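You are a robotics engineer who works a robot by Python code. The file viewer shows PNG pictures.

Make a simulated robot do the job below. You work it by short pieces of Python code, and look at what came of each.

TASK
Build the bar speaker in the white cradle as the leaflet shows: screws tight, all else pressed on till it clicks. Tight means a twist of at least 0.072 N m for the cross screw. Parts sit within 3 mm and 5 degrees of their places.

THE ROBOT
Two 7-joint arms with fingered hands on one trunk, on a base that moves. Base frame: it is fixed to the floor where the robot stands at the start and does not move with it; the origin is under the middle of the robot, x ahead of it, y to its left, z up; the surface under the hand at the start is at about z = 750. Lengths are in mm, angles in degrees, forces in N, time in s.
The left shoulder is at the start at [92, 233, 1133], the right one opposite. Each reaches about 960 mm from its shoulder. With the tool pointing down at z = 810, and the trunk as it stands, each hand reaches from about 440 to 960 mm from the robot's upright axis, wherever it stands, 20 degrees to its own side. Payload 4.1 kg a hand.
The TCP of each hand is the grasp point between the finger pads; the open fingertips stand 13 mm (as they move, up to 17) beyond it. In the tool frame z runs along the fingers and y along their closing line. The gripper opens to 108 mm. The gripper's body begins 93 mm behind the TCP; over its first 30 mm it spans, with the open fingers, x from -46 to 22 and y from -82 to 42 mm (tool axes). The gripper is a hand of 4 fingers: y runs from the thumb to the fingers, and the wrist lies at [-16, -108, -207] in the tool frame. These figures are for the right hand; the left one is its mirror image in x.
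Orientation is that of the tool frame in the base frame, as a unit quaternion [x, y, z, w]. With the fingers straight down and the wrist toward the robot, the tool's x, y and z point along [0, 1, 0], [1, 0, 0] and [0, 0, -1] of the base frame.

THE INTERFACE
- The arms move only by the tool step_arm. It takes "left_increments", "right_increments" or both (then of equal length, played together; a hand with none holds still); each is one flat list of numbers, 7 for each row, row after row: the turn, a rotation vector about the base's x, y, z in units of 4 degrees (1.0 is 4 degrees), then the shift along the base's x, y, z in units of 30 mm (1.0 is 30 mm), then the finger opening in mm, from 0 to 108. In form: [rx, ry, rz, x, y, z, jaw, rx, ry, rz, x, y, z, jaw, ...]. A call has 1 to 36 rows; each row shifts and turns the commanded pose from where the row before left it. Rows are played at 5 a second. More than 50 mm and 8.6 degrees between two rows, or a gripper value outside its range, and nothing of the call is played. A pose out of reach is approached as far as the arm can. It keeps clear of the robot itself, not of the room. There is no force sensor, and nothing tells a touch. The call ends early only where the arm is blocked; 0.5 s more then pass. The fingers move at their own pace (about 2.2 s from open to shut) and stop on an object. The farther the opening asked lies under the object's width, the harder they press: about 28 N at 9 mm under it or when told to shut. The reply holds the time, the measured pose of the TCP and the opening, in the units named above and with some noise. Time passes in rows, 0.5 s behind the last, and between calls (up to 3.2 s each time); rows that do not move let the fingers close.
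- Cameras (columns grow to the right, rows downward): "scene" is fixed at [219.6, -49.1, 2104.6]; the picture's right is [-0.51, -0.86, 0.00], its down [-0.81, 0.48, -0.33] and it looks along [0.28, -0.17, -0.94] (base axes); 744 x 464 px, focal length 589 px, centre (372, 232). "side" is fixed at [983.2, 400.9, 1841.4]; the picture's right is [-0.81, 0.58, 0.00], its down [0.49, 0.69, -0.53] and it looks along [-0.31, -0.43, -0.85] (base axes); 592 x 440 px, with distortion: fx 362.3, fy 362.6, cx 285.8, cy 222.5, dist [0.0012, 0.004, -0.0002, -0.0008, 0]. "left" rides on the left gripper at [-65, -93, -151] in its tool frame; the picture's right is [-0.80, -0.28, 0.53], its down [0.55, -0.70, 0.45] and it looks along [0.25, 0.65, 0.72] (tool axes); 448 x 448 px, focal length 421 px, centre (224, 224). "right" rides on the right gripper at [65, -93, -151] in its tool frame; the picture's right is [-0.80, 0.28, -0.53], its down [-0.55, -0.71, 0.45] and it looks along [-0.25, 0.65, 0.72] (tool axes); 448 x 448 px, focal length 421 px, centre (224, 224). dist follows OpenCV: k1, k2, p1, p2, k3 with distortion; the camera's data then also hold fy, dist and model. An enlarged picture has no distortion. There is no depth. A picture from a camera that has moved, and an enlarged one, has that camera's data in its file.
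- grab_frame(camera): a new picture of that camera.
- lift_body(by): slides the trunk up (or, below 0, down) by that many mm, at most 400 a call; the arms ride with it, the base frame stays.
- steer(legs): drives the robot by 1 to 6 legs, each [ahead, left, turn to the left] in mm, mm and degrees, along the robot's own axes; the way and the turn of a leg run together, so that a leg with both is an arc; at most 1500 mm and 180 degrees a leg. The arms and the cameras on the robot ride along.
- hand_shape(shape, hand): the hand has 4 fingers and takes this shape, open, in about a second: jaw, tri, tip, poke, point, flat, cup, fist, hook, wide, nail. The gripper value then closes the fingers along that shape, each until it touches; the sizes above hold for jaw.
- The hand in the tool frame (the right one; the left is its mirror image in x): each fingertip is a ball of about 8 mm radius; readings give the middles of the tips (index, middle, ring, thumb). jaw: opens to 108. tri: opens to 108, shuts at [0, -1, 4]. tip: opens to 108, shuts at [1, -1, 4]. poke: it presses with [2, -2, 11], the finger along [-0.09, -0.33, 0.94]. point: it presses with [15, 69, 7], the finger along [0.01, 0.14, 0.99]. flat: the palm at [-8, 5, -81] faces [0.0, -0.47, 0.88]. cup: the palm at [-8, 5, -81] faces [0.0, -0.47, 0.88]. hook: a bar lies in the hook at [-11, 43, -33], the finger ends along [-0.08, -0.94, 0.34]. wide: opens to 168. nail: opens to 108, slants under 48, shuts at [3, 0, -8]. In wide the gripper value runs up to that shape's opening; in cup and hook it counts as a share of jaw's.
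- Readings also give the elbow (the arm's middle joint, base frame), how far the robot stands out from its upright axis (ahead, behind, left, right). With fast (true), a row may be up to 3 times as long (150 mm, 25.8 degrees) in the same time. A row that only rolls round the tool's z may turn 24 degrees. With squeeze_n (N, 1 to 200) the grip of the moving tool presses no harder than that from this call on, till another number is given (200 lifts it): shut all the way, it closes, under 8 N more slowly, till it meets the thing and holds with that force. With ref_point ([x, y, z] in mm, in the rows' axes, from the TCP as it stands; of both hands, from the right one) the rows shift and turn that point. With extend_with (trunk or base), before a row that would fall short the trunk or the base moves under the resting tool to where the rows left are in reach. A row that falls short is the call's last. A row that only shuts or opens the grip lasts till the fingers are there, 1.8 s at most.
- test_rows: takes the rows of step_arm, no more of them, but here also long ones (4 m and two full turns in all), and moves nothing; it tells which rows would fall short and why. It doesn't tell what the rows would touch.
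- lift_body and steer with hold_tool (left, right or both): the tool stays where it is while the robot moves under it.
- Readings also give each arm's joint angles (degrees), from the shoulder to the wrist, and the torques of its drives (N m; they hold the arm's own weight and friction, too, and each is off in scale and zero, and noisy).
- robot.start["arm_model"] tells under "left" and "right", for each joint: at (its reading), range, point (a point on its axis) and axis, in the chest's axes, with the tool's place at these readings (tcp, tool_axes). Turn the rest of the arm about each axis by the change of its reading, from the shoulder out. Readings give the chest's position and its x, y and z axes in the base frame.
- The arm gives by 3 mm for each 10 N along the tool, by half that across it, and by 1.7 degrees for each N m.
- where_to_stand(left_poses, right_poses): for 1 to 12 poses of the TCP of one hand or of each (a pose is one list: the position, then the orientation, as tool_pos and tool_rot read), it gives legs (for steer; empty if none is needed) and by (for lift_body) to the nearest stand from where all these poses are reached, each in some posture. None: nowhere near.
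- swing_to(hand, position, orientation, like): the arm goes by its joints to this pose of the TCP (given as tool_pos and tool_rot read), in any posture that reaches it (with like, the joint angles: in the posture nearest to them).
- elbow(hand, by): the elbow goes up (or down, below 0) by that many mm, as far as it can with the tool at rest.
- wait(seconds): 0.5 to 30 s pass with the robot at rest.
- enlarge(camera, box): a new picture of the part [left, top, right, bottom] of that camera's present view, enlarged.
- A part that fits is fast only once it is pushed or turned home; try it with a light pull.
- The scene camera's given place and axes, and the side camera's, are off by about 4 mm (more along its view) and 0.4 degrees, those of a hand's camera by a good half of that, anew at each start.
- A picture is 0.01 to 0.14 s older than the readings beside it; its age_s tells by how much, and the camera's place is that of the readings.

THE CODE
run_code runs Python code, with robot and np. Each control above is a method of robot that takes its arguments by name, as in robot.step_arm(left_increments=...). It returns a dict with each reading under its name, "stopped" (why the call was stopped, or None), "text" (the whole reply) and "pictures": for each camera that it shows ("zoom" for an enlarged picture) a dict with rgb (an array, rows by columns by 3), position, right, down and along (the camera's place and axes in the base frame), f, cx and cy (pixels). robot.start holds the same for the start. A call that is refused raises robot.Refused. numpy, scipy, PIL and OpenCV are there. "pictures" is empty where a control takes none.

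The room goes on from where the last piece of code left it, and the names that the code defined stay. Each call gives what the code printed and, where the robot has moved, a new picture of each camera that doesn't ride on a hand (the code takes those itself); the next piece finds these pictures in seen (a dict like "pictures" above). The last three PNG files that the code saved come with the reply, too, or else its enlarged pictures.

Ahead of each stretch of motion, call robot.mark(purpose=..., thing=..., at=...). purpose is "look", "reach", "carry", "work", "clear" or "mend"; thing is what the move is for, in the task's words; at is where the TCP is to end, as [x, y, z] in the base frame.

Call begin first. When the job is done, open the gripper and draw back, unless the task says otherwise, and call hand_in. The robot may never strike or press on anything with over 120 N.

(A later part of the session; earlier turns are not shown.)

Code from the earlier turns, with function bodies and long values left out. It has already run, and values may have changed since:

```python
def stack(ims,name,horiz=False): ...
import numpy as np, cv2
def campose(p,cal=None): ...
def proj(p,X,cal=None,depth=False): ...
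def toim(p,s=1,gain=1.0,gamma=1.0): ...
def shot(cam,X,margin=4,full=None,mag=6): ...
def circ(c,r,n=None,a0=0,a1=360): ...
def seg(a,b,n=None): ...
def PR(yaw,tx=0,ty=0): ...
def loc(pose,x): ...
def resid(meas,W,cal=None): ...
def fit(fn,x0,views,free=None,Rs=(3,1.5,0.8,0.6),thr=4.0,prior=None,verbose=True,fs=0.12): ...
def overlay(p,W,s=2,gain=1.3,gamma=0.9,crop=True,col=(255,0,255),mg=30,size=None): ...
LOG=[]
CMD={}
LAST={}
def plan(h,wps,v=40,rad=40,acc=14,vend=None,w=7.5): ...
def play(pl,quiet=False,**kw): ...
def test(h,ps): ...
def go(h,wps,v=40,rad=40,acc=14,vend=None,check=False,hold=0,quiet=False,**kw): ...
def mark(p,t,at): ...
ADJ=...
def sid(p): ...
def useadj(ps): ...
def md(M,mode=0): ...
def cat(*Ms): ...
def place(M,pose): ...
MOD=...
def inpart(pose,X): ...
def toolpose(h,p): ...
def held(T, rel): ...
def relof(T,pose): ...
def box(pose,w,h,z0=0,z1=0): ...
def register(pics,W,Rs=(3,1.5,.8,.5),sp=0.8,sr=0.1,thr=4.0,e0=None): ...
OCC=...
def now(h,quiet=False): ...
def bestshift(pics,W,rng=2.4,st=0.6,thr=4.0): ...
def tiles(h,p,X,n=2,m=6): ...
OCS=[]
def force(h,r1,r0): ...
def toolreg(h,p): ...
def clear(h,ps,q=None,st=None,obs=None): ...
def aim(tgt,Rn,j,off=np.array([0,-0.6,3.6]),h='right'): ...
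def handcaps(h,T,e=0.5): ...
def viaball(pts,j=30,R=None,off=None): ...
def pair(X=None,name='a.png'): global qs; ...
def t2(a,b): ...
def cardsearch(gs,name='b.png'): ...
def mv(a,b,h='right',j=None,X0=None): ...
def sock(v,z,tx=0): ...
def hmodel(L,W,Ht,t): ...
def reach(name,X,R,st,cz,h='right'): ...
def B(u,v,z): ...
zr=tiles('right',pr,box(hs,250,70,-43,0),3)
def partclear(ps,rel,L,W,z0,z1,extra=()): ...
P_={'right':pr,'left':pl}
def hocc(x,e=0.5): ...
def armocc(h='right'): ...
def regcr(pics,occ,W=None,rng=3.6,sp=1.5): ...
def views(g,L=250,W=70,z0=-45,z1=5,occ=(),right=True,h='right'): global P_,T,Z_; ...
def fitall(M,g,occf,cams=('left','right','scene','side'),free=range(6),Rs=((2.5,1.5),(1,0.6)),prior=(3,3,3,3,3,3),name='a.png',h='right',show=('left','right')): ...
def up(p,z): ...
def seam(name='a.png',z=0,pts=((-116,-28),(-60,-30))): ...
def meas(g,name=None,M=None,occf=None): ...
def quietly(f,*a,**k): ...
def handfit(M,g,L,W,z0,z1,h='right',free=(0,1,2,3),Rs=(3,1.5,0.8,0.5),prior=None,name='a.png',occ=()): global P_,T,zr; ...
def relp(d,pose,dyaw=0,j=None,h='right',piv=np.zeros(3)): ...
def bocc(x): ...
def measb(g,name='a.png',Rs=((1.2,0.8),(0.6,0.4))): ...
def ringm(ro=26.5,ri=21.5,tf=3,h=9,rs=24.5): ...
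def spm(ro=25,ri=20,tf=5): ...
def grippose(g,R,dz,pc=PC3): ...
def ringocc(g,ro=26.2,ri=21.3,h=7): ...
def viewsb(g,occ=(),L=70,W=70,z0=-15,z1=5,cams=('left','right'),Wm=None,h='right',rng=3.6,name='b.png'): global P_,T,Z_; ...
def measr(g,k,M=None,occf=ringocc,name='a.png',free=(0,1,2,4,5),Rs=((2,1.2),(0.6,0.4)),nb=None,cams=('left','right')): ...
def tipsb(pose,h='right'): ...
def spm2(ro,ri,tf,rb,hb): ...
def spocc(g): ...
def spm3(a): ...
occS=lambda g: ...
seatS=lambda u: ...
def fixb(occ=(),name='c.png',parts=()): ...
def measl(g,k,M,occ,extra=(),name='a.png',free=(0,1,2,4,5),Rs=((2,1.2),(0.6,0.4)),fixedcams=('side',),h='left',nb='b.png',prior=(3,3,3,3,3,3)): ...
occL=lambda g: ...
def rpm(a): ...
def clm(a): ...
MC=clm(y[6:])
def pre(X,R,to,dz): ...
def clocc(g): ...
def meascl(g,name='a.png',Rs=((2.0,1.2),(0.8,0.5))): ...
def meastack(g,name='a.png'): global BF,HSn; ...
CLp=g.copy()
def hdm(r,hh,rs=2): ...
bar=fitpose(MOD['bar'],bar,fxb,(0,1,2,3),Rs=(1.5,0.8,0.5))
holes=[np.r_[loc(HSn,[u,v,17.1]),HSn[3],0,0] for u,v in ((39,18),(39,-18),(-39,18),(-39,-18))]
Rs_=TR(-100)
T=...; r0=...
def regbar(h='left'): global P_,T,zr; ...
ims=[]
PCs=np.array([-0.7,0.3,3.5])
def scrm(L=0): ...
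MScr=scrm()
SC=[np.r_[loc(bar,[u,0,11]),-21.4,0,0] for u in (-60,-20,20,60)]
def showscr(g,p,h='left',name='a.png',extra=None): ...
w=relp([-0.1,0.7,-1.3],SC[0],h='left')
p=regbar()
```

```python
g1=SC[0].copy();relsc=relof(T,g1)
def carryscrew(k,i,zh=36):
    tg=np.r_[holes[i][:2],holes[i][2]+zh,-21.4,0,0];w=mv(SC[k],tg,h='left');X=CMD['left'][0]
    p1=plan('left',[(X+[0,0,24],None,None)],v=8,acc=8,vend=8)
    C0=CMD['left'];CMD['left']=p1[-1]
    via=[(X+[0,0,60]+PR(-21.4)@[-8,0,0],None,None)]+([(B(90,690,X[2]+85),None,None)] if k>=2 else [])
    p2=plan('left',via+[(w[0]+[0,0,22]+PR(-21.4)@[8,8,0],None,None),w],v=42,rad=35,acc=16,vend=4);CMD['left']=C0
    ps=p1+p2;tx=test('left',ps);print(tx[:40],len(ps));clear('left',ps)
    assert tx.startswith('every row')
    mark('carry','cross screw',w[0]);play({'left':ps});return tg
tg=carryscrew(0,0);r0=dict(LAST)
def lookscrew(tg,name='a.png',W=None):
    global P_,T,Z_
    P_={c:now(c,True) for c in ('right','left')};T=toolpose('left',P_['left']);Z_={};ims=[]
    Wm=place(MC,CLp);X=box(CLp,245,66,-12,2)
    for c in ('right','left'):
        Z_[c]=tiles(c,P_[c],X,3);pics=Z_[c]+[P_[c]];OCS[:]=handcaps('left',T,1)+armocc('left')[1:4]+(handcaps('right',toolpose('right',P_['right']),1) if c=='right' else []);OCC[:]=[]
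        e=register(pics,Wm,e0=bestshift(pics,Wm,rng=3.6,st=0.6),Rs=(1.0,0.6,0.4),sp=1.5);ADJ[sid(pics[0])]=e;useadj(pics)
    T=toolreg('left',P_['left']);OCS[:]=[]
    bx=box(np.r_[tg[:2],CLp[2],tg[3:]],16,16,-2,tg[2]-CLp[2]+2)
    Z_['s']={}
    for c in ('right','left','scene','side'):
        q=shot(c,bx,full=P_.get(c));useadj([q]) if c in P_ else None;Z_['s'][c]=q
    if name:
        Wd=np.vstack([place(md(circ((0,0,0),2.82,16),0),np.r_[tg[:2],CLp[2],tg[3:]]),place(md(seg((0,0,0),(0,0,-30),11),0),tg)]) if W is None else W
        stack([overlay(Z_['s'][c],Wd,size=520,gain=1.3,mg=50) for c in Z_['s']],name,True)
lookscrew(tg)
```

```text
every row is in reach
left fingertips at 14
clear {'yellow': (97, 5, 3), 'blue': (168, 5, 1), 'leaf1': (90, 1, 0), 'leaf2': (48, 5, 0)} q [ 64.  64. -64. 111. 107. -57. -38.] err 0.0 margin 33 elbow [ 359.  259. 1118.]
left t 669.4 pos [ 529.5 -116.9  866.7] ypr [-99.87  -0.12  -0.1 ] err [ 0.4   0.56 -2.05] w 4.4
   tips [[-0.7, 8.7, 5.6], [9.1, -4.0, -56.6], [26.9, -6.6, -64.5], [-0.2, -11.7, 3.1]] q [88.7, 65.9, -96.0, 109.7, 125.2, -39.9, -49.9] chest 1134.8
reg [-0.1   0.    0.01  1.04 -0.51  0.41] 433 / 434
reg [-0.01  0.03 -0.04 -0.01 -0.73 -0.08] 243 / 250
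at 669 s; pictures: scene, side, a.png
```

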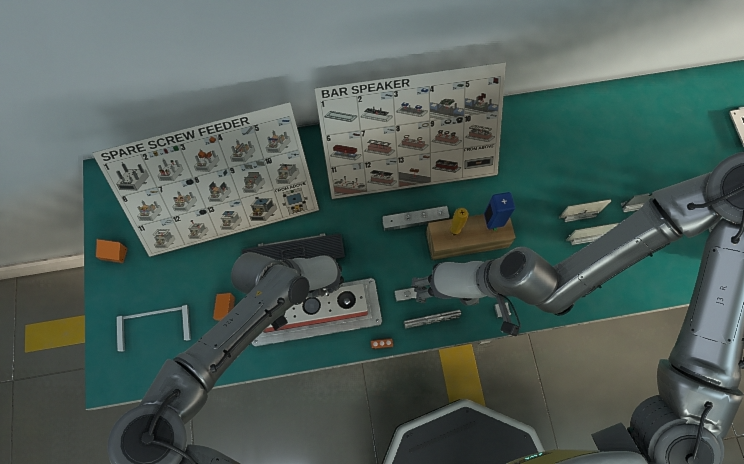

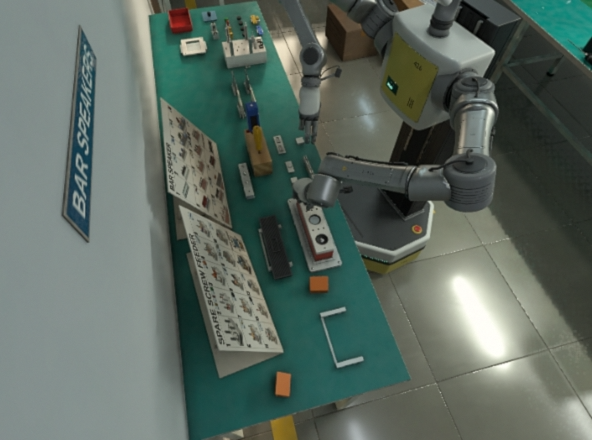

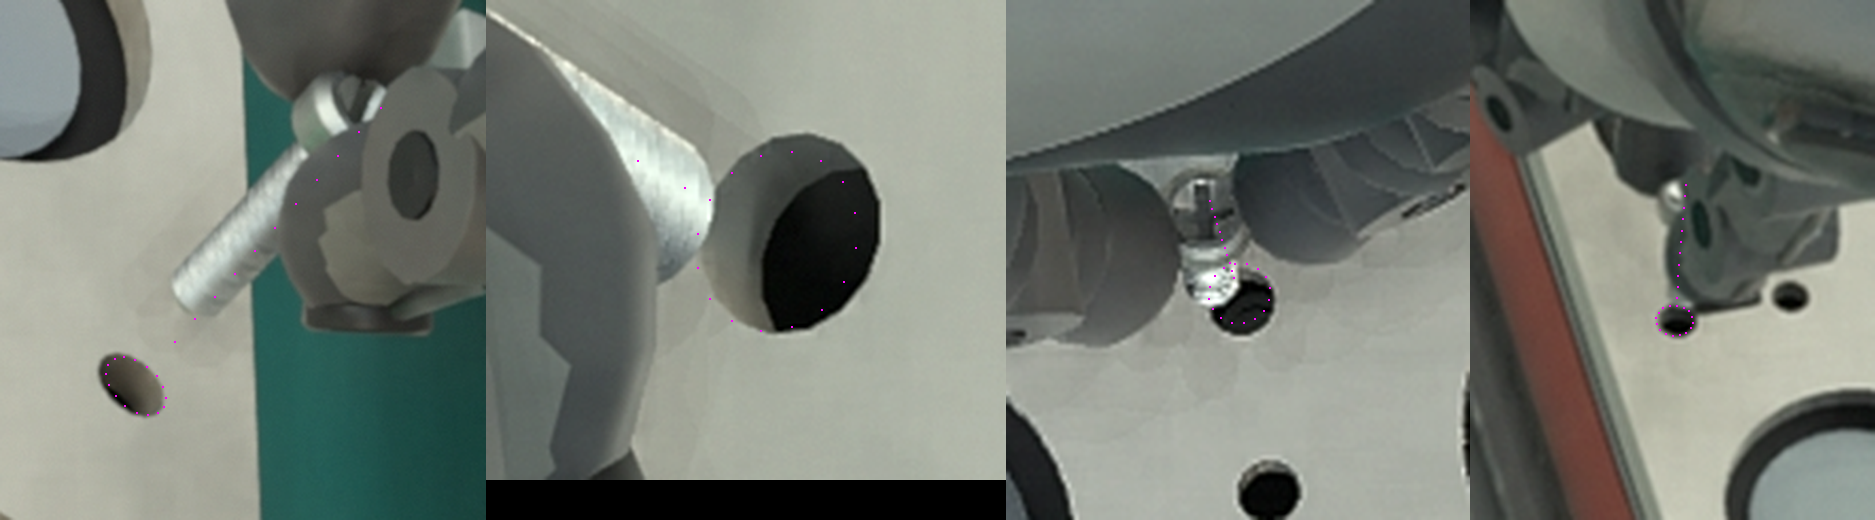

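```python
SLEN=[25.0]
def scrview(x,C,L=None,rs=2.45):
    L=L or SLEN[0];R=PR(*x[3:6]);c=R.T@(C-x[:3]);o=[]
    d=c[:2]/np.linalg.norm(c[:2]);n=np.array([-d[1],d[0],0]);a0=np.degrees(np.arctan2(d[1],d[0]))
    el=np.arctan2(c[2],np.linalg.norm(c[:2]));z0=-4-min(np.sqrt(4.5**2-rs**2)*np.tan(el)+0.5,L-6)
    for sg in(1,-1):o.append(md(seg(sg*rs*n+[0,0,z0],sg*rs*n+[0,0,-L+1.0],14),0))
    o.append(md(circ((0,0,-L+0.35),rs-0.15,12,a0-70,a0+80),0))
    o.append(md(circ((0,0,-4),4.5,16,a0-85,a0+95),0));o.append(md(circ((0,0,-1.3),4.45,16,a0+95,a0+275),0));o.append(md(circ((0,0,0),2.9,14),0))
    return place(np.vstack(o),x)
def fingerocc(h,T):
    tp=np.array(LAST[h+'_fingertips'])@T[1].T+T[0];z=T[1][:,2];y=T[1][:,1]
    return [(tp[0],tp[0]+22*(-0.8*z+0.6*y),7.6),(tp[3],tp[3]+22*(-0.9*z-0.4*y),8.8)]
print(handcaps('left',T,1)[:2])
def fitscrew(g,cams=('right','left','scene'),free=(0,1,2,4,5),Rs=(2.0,1.2,0.6,0.4),name='a.png',fitL=False,prior=(3,3,3,3,6,6,3)):
    vs=[Z_['s'][c] for c in cams];OCS[:]=fingerocc('left',T)
    y,ms=fit(lambda y,i:scrview(y[:6],campose(vs[i])[0],y[6]),[*g,SLEN[0]],vs,free=list(free)+([6] if fitL else []),Rs=Rs,prior=prior,verbose=False)
    print([(c,int((np.abs(resid(m,scrview(y[:6],campose(v)[0],y[6])))<0.2).sum())) for c,m,v in zip(cams,ms,vs)],'L',round(y[6],2))
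    if name:stack([overlay(v,scrview(y[:6],campose(v)[0],y[6]),size=600,gain=1.3,mg=50) for v in vs],name,True)
    OCS[:]=[];return y
def scrrep(x,i):
    hc=np.r_[loc(CLp,[*HUV[i],0]),CLp[3],0,0];print('head',inpart(hc,x[:3]).round(2),'tip',inpart(hc,loc(x,[0,0,-SLEN[0]])).round(2),'tilt',x[4:6].round(1));return hc
HUV=((39,18),(39,-18),(-39,18),(-39,-18))
g=held(T,relsc);print(inpart(tg,g[:3]))
y=fitscrew(np.r_[g[:4],0,0],fitL=True);SLEN[0]=y[6];g=y[:6];scrrep(g,0)
```

```text
[(array([ 527.63, -126.4 ,  861.78]), array([ 526.02, -135.74,  876.3 ]), 9), (array([ 526.02, -135.74,  876.3 ]), array([ 526.02, -135.74,  876.3 ]), 12)]
[-0.38  0.02 -0.7 ]
[('right', 38), ('left', 20), ('scene', 29)] L 25.51
head [-0.73  0.04 34.96] tip [-2.18  0.16  9.49] tilt [0.3 3.2]
at 669 s; pictures: a.png
```

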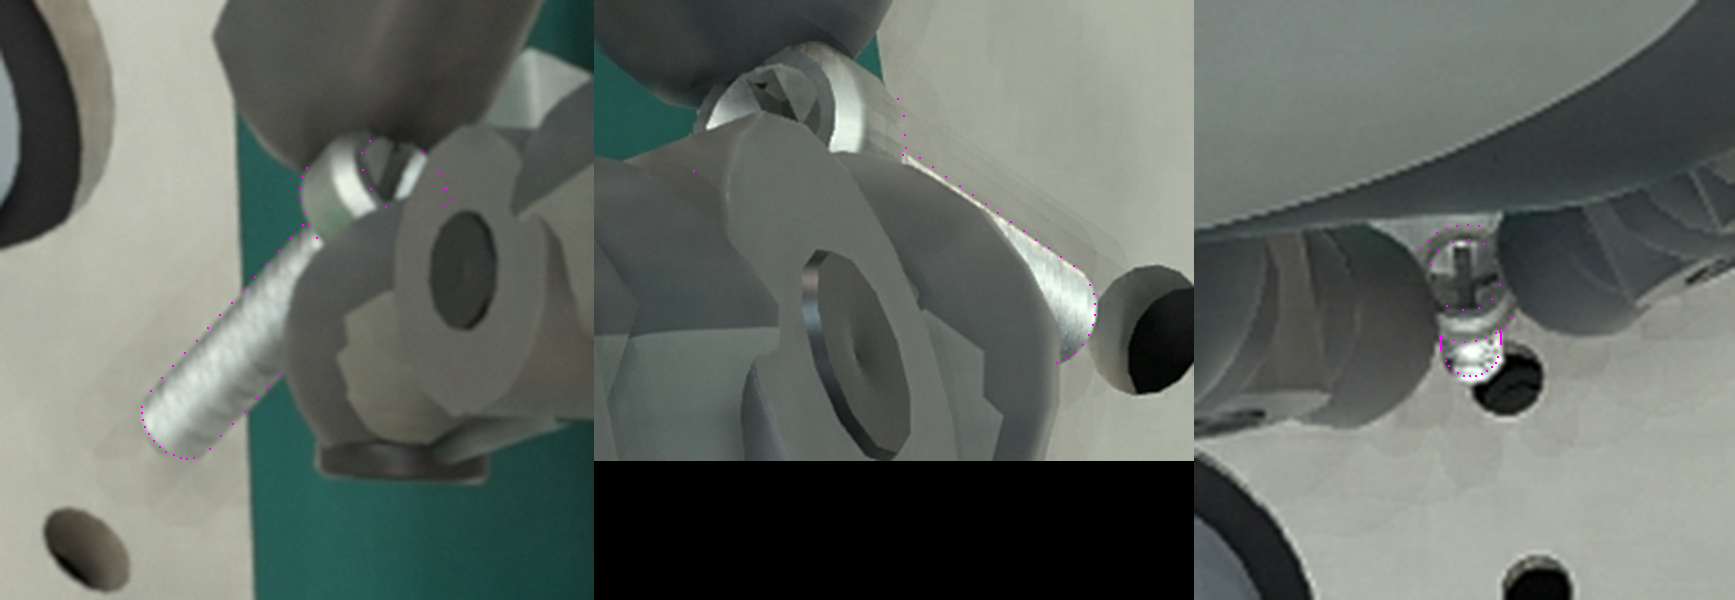

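```python
hc=scrrep(g,0)
A=np.r_[loc(hc,[0,0.15,SLEN[0]+2.0]),g[3],0,0];w=mv(g,A,h='left')
go('left',[w],v=4,vend=2,quiet=True)
quietly(lookscrew,A,None);g=fitscrew(A)[:6];scrrep(g,0)
```

```text
head [-0.73  0.04 34.96] tip [-2.18  0.16  9.49] tilt [0.3 3.2]
[('right', 27), ('left', 12), ('scene', 28)] L 25.51
head [-0.82  0.11 27.31] tip [-1.    0.33  1.79] tilt [0.5 0.4]
at 671 s; pictures: scene, side, a.png
```

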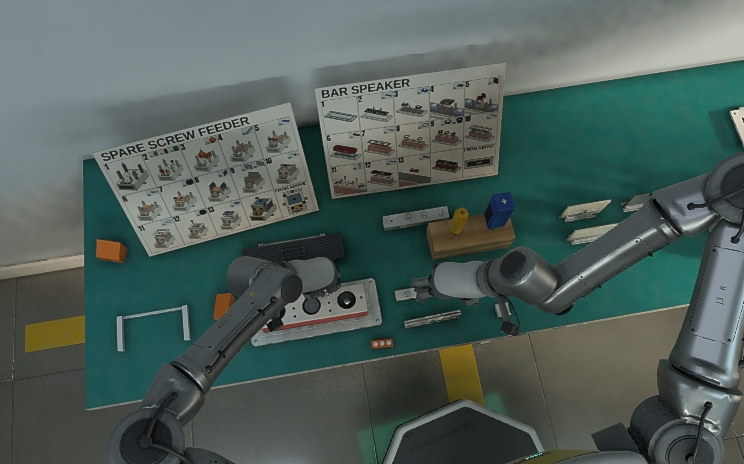

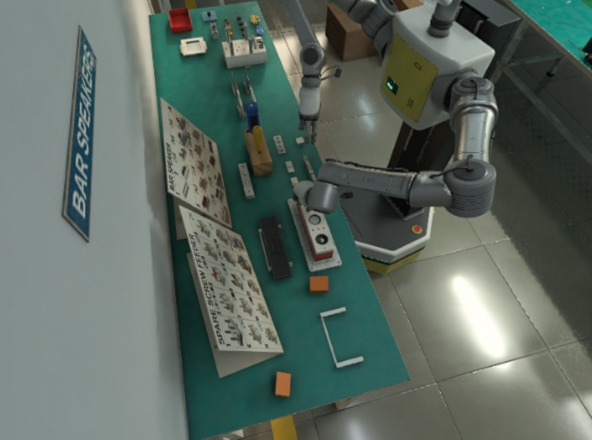

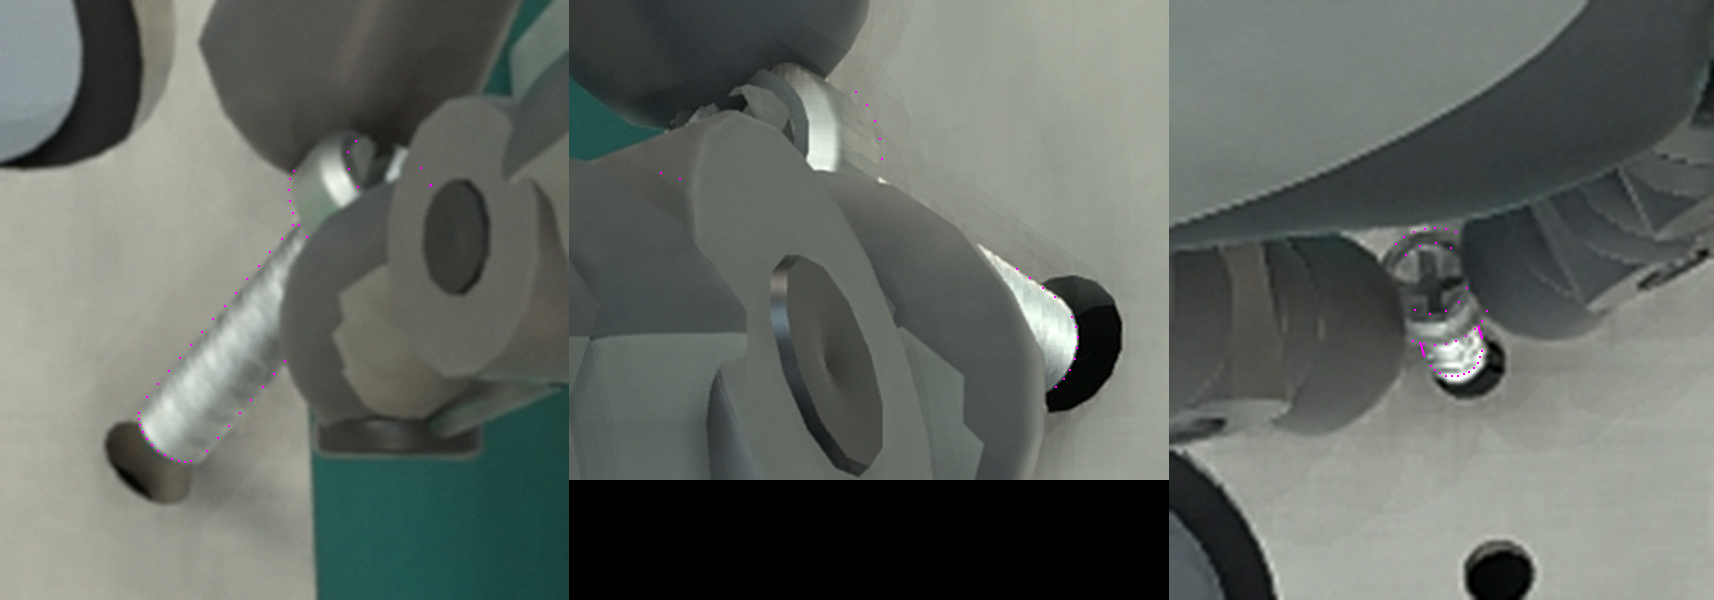

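```python
import types
_sv=scrview
def scrview(x,C,L=None,rs=2.35): return _sv(x,C,L,rs)
A=np.r_[loc(hc,[0.1,0.05,SLEN[0]+0.8]),g[3],0,0];w=mv(g,A,h='left')
play({'left':[w]},quiet=True)
quietly(lookscrew,A,None);g=fitscrew(A,name='b.png')[:6];scrrep(g,0)
e=inpart(hc,loc(g,[0,0,-SLEN[0]]))
if np.hypot(*e[:2])<0.65:
    A=np.r_[loc(hc,[0.0,0.1,SLEN[0]-6]),g[3],0,0];w=mv(g,A,h='left')
    go('left',[w],v=3,vend=2.5,quiet=True);print(force('left',LAST,r0))
    quietly(lookscrew,A,None);Z_['s']['x']=0
    OCC[:]=clocc(up(CLp,-0.2));g=fitscrew(A)[:6];OCC[:]=[];scrrep(g,0)
```

```text
[('right', 28), ('left', 9), ('scene', 34)] L 25.51
head [ 0.52  0.24 26.55] tip [ 0.15 -0.21  1.04] tilt [-1.   0.8]
[ 0.03 -0.73  4.11]
[('right', 14), ('left', 2), ('scene', 12)] L 25.51
head [-0.4  -0.04 20.85] tip [-2.86  2.94 -4.37] tilt [6.7 5.5]
at 673 s; pictures: scene, side, b.png, a.png
```

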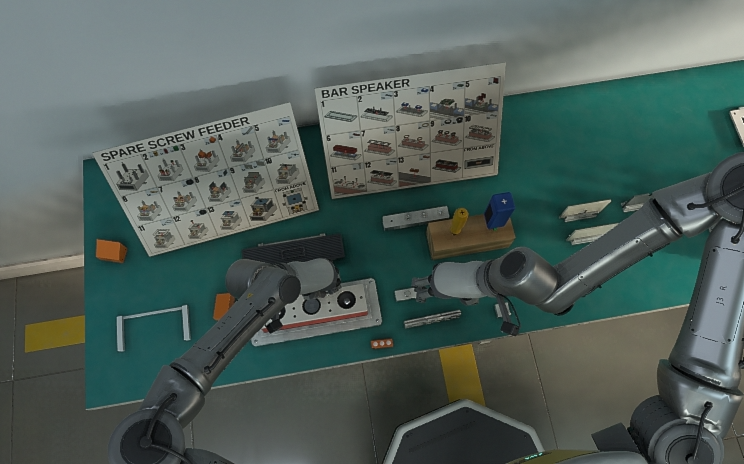

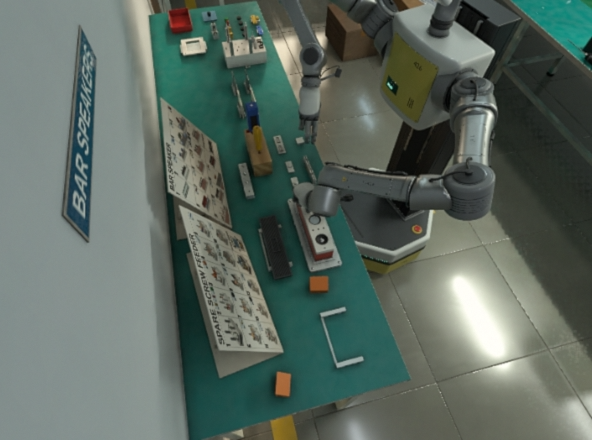

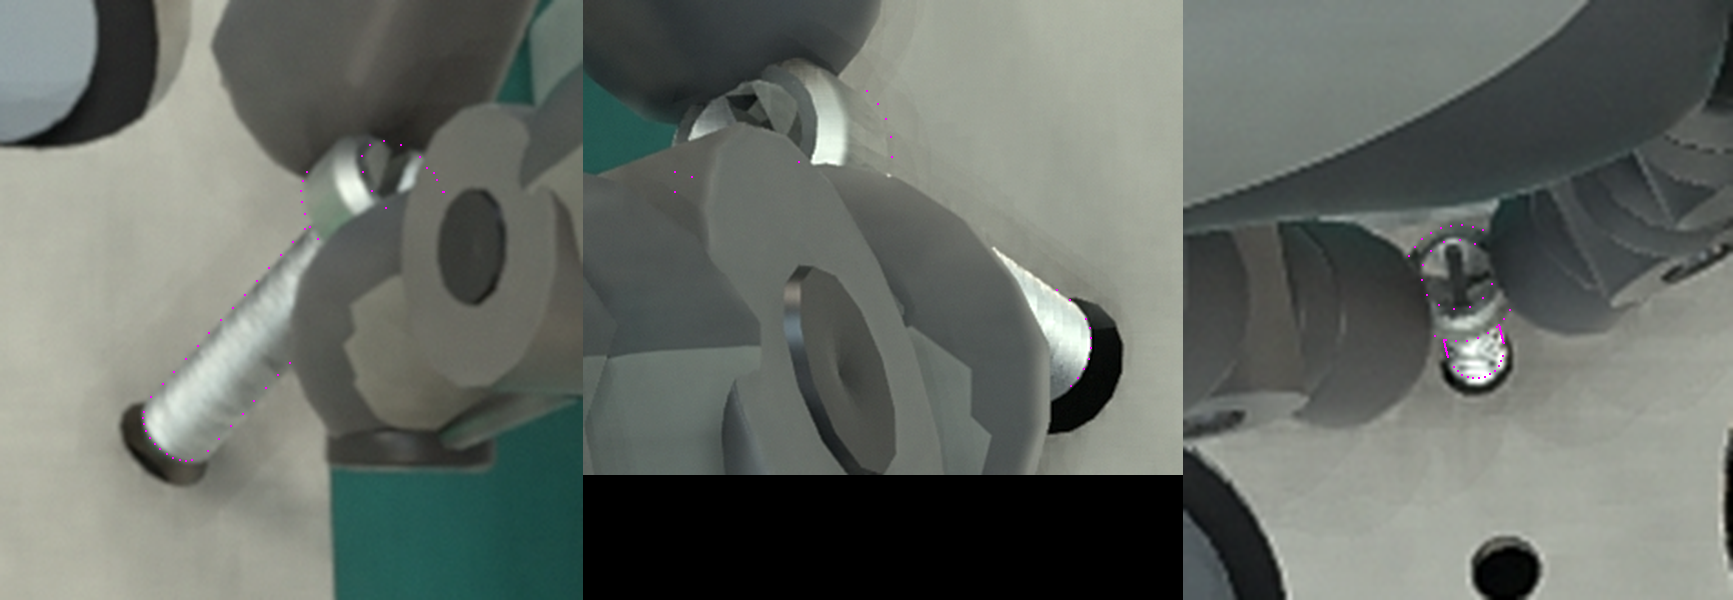

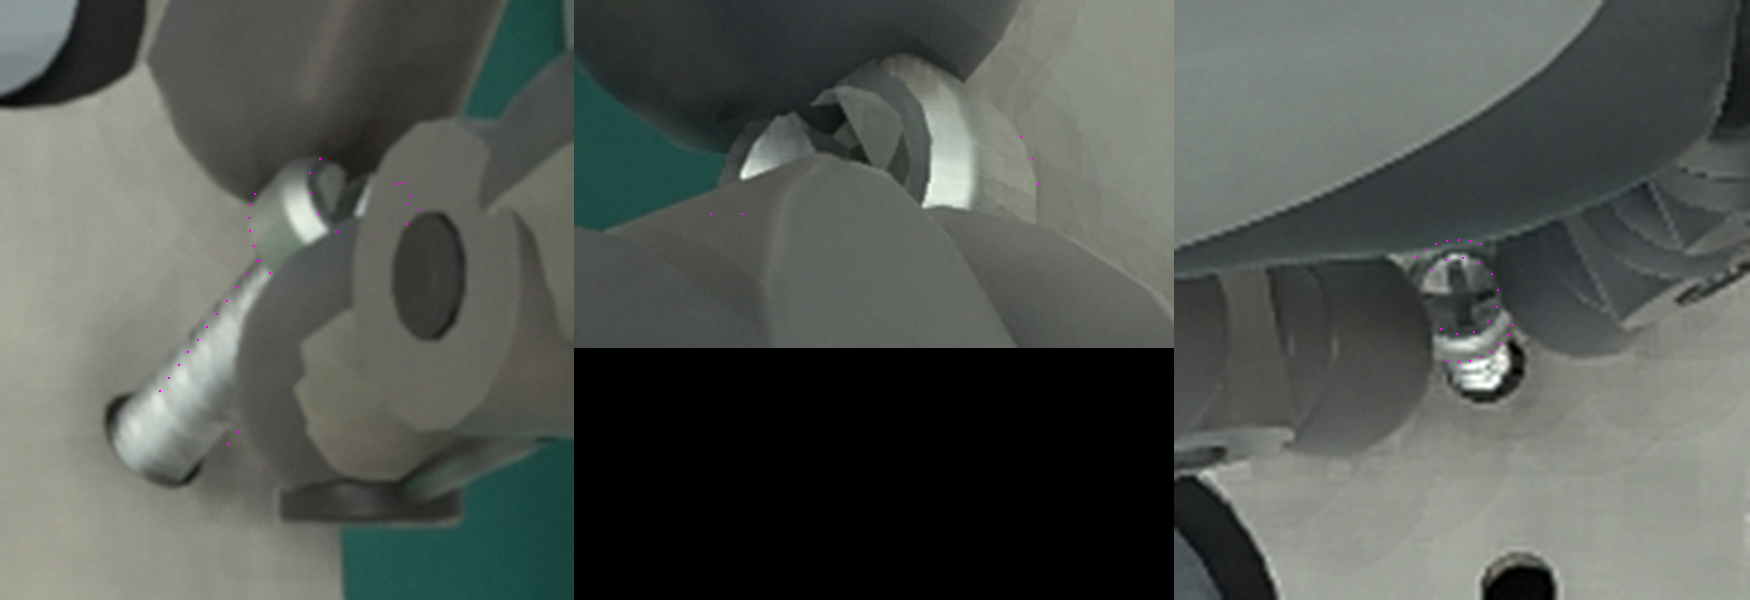

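```python
g=np.r_[g[:4],0,0]
A=np.r_[loc(hc,[0.0,0.2,12.3]),g[3],0,0];w=mv(g,A,h='left')
go('left',[w],v=3,vend=2.5,quiet=True);print(force('left',LAST,r0))
mark('clear','cross screw',w[0])
play({'left':[(w[0],w[1],18)]*2},quiet=True)
quietly(lookscrew,A,None)
def fithead(g,cams=('right','left','scene'),name='a.png'):
    vs=[Z_['s'][c] for c in cams];OCS[:]=fingerocc('left',T)
    y,ms=fit(lambda y,i:scrview(y,campose(vs[i])[0])[40:],g,vs,free=(0,1,2),Rs=(2.5,1.2,0.6,0.4),verbose=False)
    if name:stack([overlay(v,scrview(y,campose(v)[0])[40:],size=600,gain=1.3,mg=60) for v in vs],name,True)
    OCS[:]=[];return y
g=fithead(np.r_[loc(hc,[0,0,8.5]),-21.4,0,0]);scrrep(g,0)
```

```text
[-0.46 -1.32  4.51]
head [0.09 0.86 7.59] tip [  0.09   0.86 -17.92] tilt [0. 0.]
at 675 s; pictures: scene, side, a.png
```

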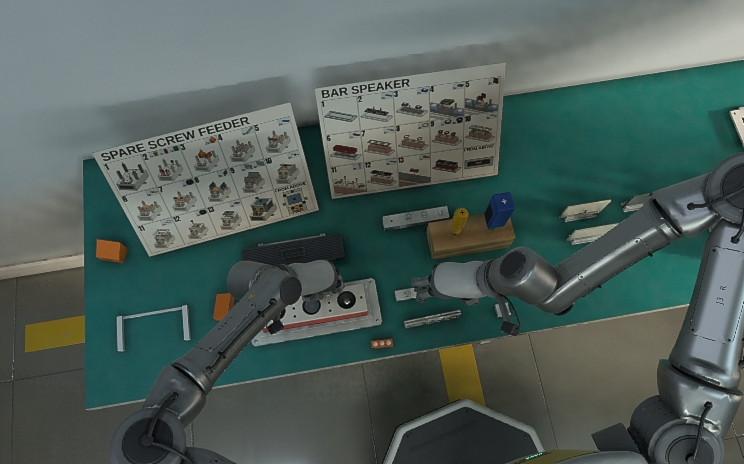

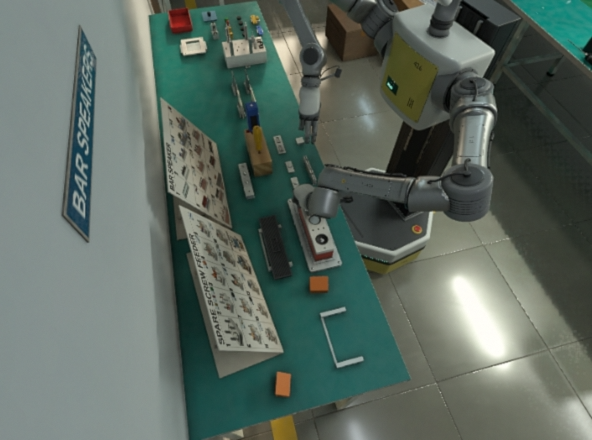

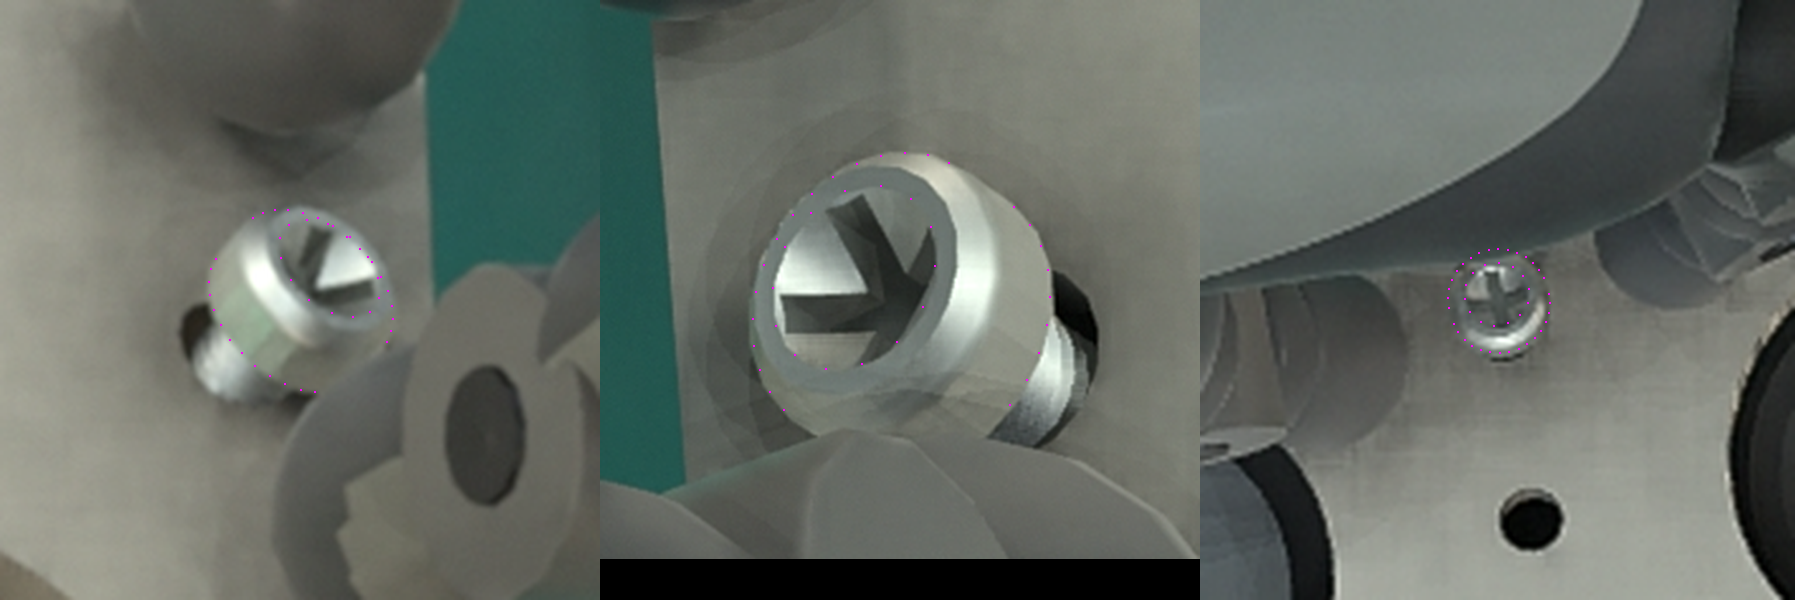

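```python
HEAD={0:g.copy()}
def pickscrew(k):
    global T
    X=CMD['left'][0];Xh=grippose(SC[k],Rs_,9,PCs)-[0.8,-0.4,0]
    via=[(X+[0,0,30],None,17)]+([(B(70,680,868),Rs_,16),(Xh+[0,0,55]+PR(-21.4)@[-10,3,0],Rs_,16)] if k>=2 else [(Xh+[0,0,60]+PR(-21.4)@[-15,-8,0],Rs_,16)])
    ps=plan('left',via+[(Xh,Rs_,16)],v=45,rad=35,acc=16,vend=4)
    tx=test('left',ps);print(tx[:40],len(ps));clear('left',ps);assert tx.startswith('every row')
    mark('reach','cross screw',Xh-[0,0,10]);play({'left':ps},quiet=True)
    p=quietly(regbar);print('hover',inpart(SC[k],T[0]+T[1]@PCs).round(2))
    w=aim(SC[k][:3]+[0,0,-1.2],T[1],16,off=PCs,h='left');go('left',[w],v=6,vend=3,quiet=True)
    p=quietly(regbar);e=inpart(SC[k],T[0]+T[1]@PCs);print('down',e.round(2))
    d=np.array([0.4,0.1,-1.5])-e;assert np.abs(d).max()<2.5
    w=relp(d if np.abs(d).max()>0.45 else [0,0,0],SC[k],h='left')
    play({'left':([w] if np.abs(d).max()>0.45 else [])+[(w[0],w[1],0)]*2},squeeze_n=3,quiet=True)
    p=quietly(regbar);print('shut',inpart(SC[k],T[0]+T[1]@PCs).round(2),'w',LAST['left_gripper_width']);showscr(SC[k],p,name='c.png')
    assert 2.5<LAST['left_gripper_width']<8
    return relof(T,SC[k])
relsc=pickscrew(1)
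tg=carryscrew(1,1,zh=31);r0=dict(LAST)
quietly(lookscrew,tg,None);g=held(T,relsc);g=fitscrew(np.r_[g[:4],0,2])[:6];hc=scrrep(g,1)
```

```text
every row is in reach
left fingertips at 11
clear {'yellow': (63, 5, 10), 'blue': (131, 5, 10), 'leaf1': (114, 1, 10), 'leaf2': (49, 5, 10)} q [ 75.  22. -72.  67. 102. -55. -41.] err 0.0 margin 45 elbow [ 432.  -10. 1066.]
hover [-1.24 -0.28  8.25]
down [ 0.97  0.22 -0.73]
shut [ 1.29  0.54 -0.91] w 0.8
Traceback (most recent call last):
  File "code422", line 19, in <module>
    relsc=pickscrew(1)
  File "code422", line 17, in pickscrew
    assert 2.5<LAST['left_gripper_width']<8
           ^^^^^^^^^^^^^^^^^^^^^^^^^^^^^^^^
AssertionError
at 681 s; pictures: scene, side, c.png
```

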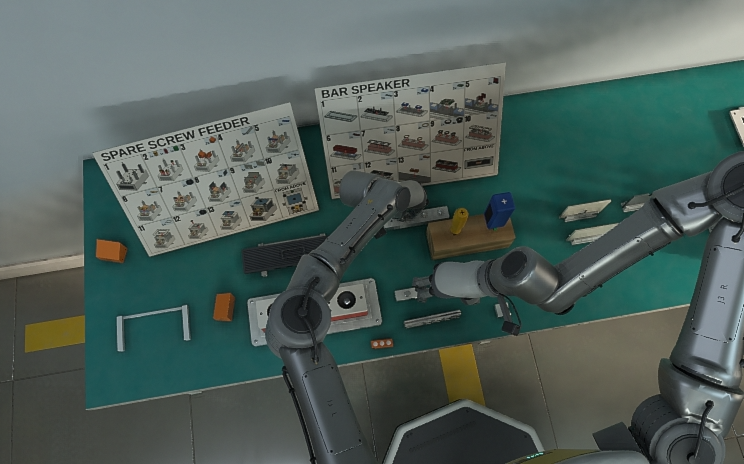

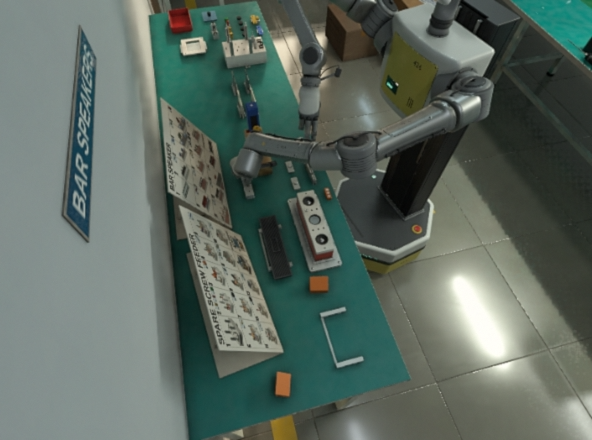

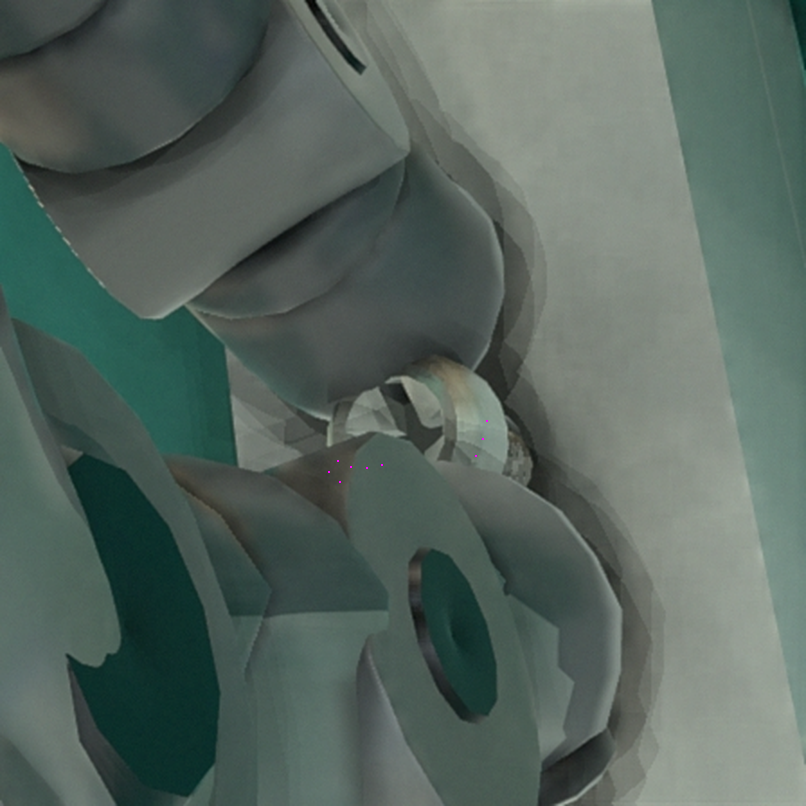

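```python
print(LAST['left_fingertips'],inpart(SC[1],np.array(LAST['left_fingertips'])@T[1].T+T[0])[[0,3]].round(1))
for r in LOG[-4:]:print(r['t'],r['left_gripper_width'],r['left_fingertips'][0],r['left_fingertips'][3],force('left',r,LOG[-4]).round(1))
q=shot('scene',box(SC[1],30,30,-11,10));c=proj(q,SC[1][:3]).astype(int)
toim({'rgb':q['rgb'][max(c[1]-100,0):c[1]+80,c[0]-120:c[0]+120]},4,1.6).save('a.png')
```

```text
[[-1.8, 6.2, 4.7], [8.8, -4.3, -56.2], [26.6, -6.6, -63.9], [-0.7, -15.1, 2.6]] [[  7.3   0.6  -2.1]
 [-13.8  -2.5  -0. ]]
675.4 18.2 [0.1, 16.6, 5.1] [0.6, -16.7, 3.0] [0. 0. 0.]
678.6 17.3 [-0.2, 16.3, 4.8] [0.6, -16.7, 3.0] [-2.  -0.4  4.6]
679.5 17.3 [-0.2, 16.3, 4.8] [0.6, -16.7, 3.0] [-1.5  0.6  3.3]
680.8 0.8 [-1.8, 6.2, 4.7] [-0.7, -15.1, 2.6] [-4.3  0.3  1.5]
at 681 s; pictures: a.png
```

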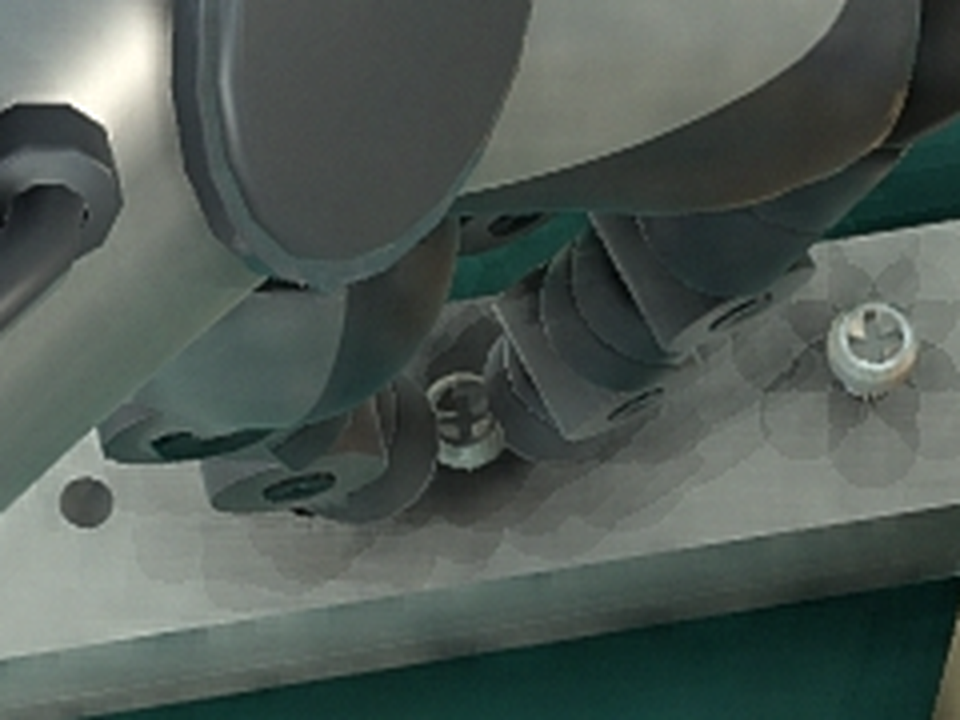

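```python
w=relp([-0.6,-0.3,-1.2],SC[1],h='left')
play({'left':[w,w]},quiet=True)
p=quietly(regbar);print('shut',inpart(SC[1],T[0]+T[1]@PCs).round(2),'w',LAST['left_gripper_width'],inpart(SC[1],np.array(LAST['left_fingertips'])@T[1].T+T[0])[[0,3]].round(1))
relsc=relof(T,SC[1])
tg=carryscrew(1,1,zh=32);r0=dict(LAST)
quietly(lookscrew,tg,'b.png');g=held(T,relsc);g=fitscrew(np.r_[g[:4],0,2])[:6];hc=scrrep(g,1)
```

```text
shut [ 0.7  -0.24 -1.6 ] w 0.7 [[  6.9   1.1  -3.3]
 [-14.4  -3.3  -0.7]]
every row is in reach
left fingertips at 16
clear {'yellow': (62, 5, 1), 'blue': (131, 5, 3), 'leaf1': (113, 1, 0), 'leaf2': (48, 5, 0)} q [ 62.  68. -65. 119. 105. -54. -36.] err 0.0 margin 25 elbow [ 341.  281. 1124.]
left t 685.6 pos [ 495.9 -103.1  863.4] ypr [-99.98  -0.02  -0.23] err [0.64 1.25 0.15] w 0.0
   tips [[-1.9, 3.2, 3.6], [8.5, -4.1, -57.0], [26.9, -7.0, -65.4], [-1.2, -10.1, 2.5]] q [90.9, 69.4, -100.8, 117.0, 123.4, -35.3, -48.0] chest 1134.5
[('right', 1), ('left', 4), ('scene', 0)] L 25.51
head [-2.79 -0.06 31.93] tip [-4.21  0.21  6.45] tilt [0.6 3.2]
at 686 s; pictures: scene, side, b.png, a.png
```

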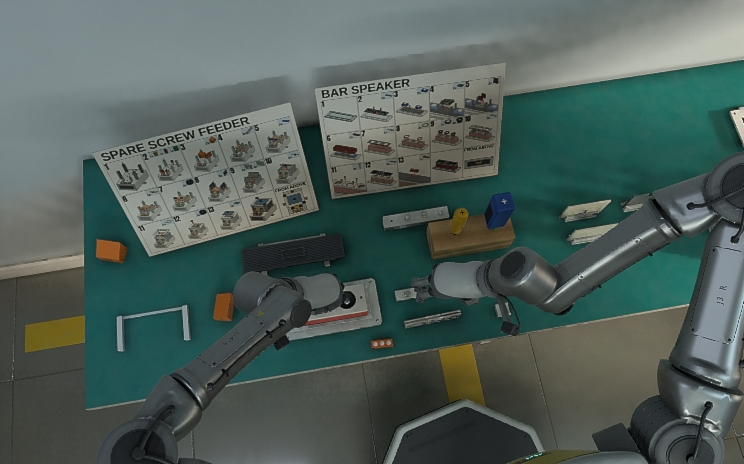

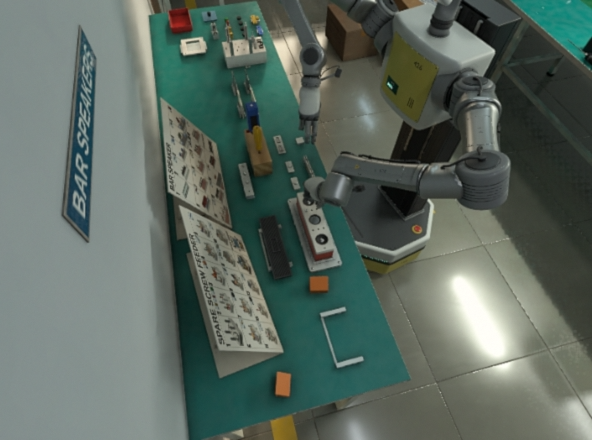

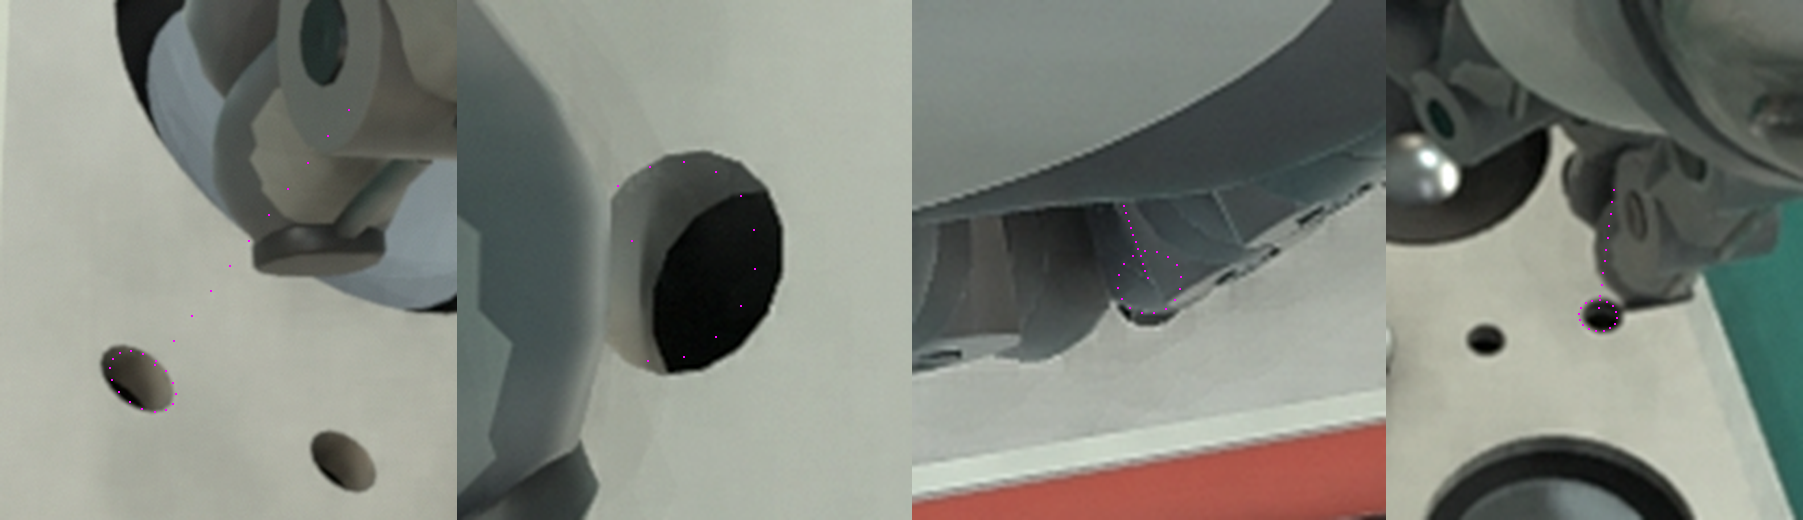

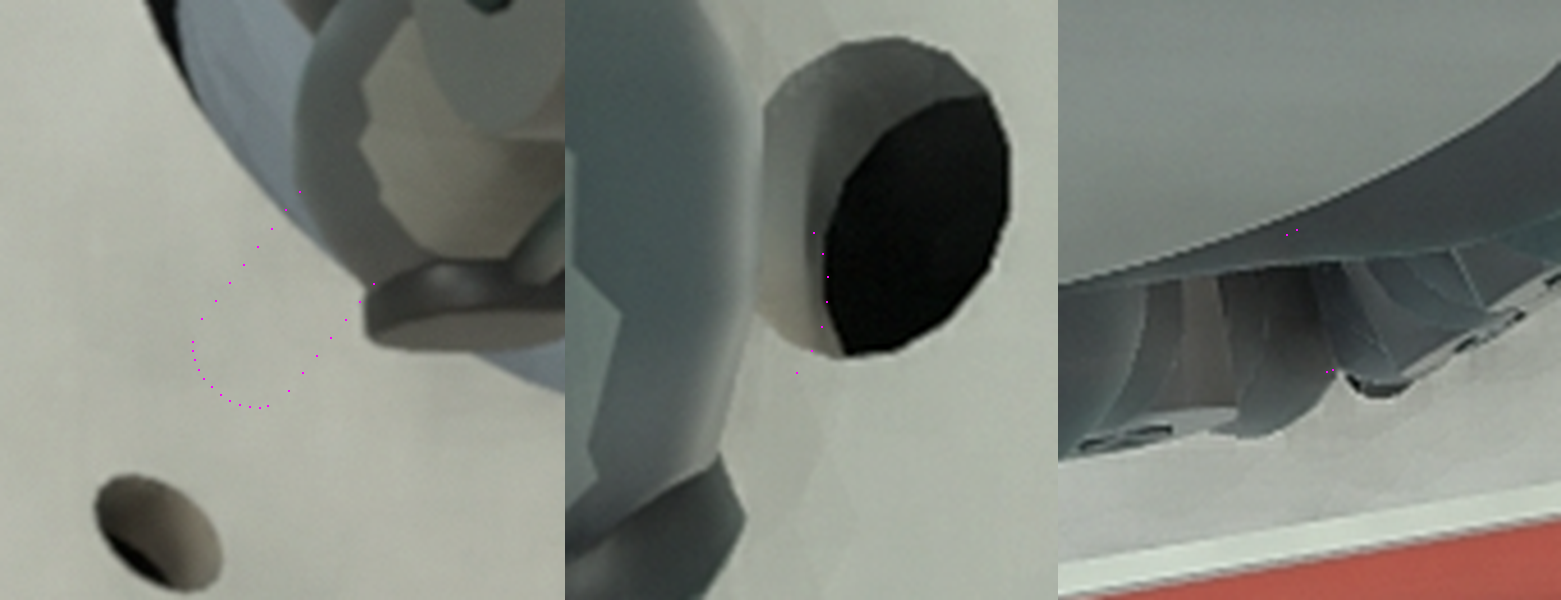

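```python
a=shot('scene',box(bar,240,160,-22,12));b_=shot('side',box(bar,240,160,-22,12));stack([toim(a,1.4,1.4),toim(b_,1.4,1.4)],'b.png',True)
```

```text
at 686 s; pictures: b.png
```

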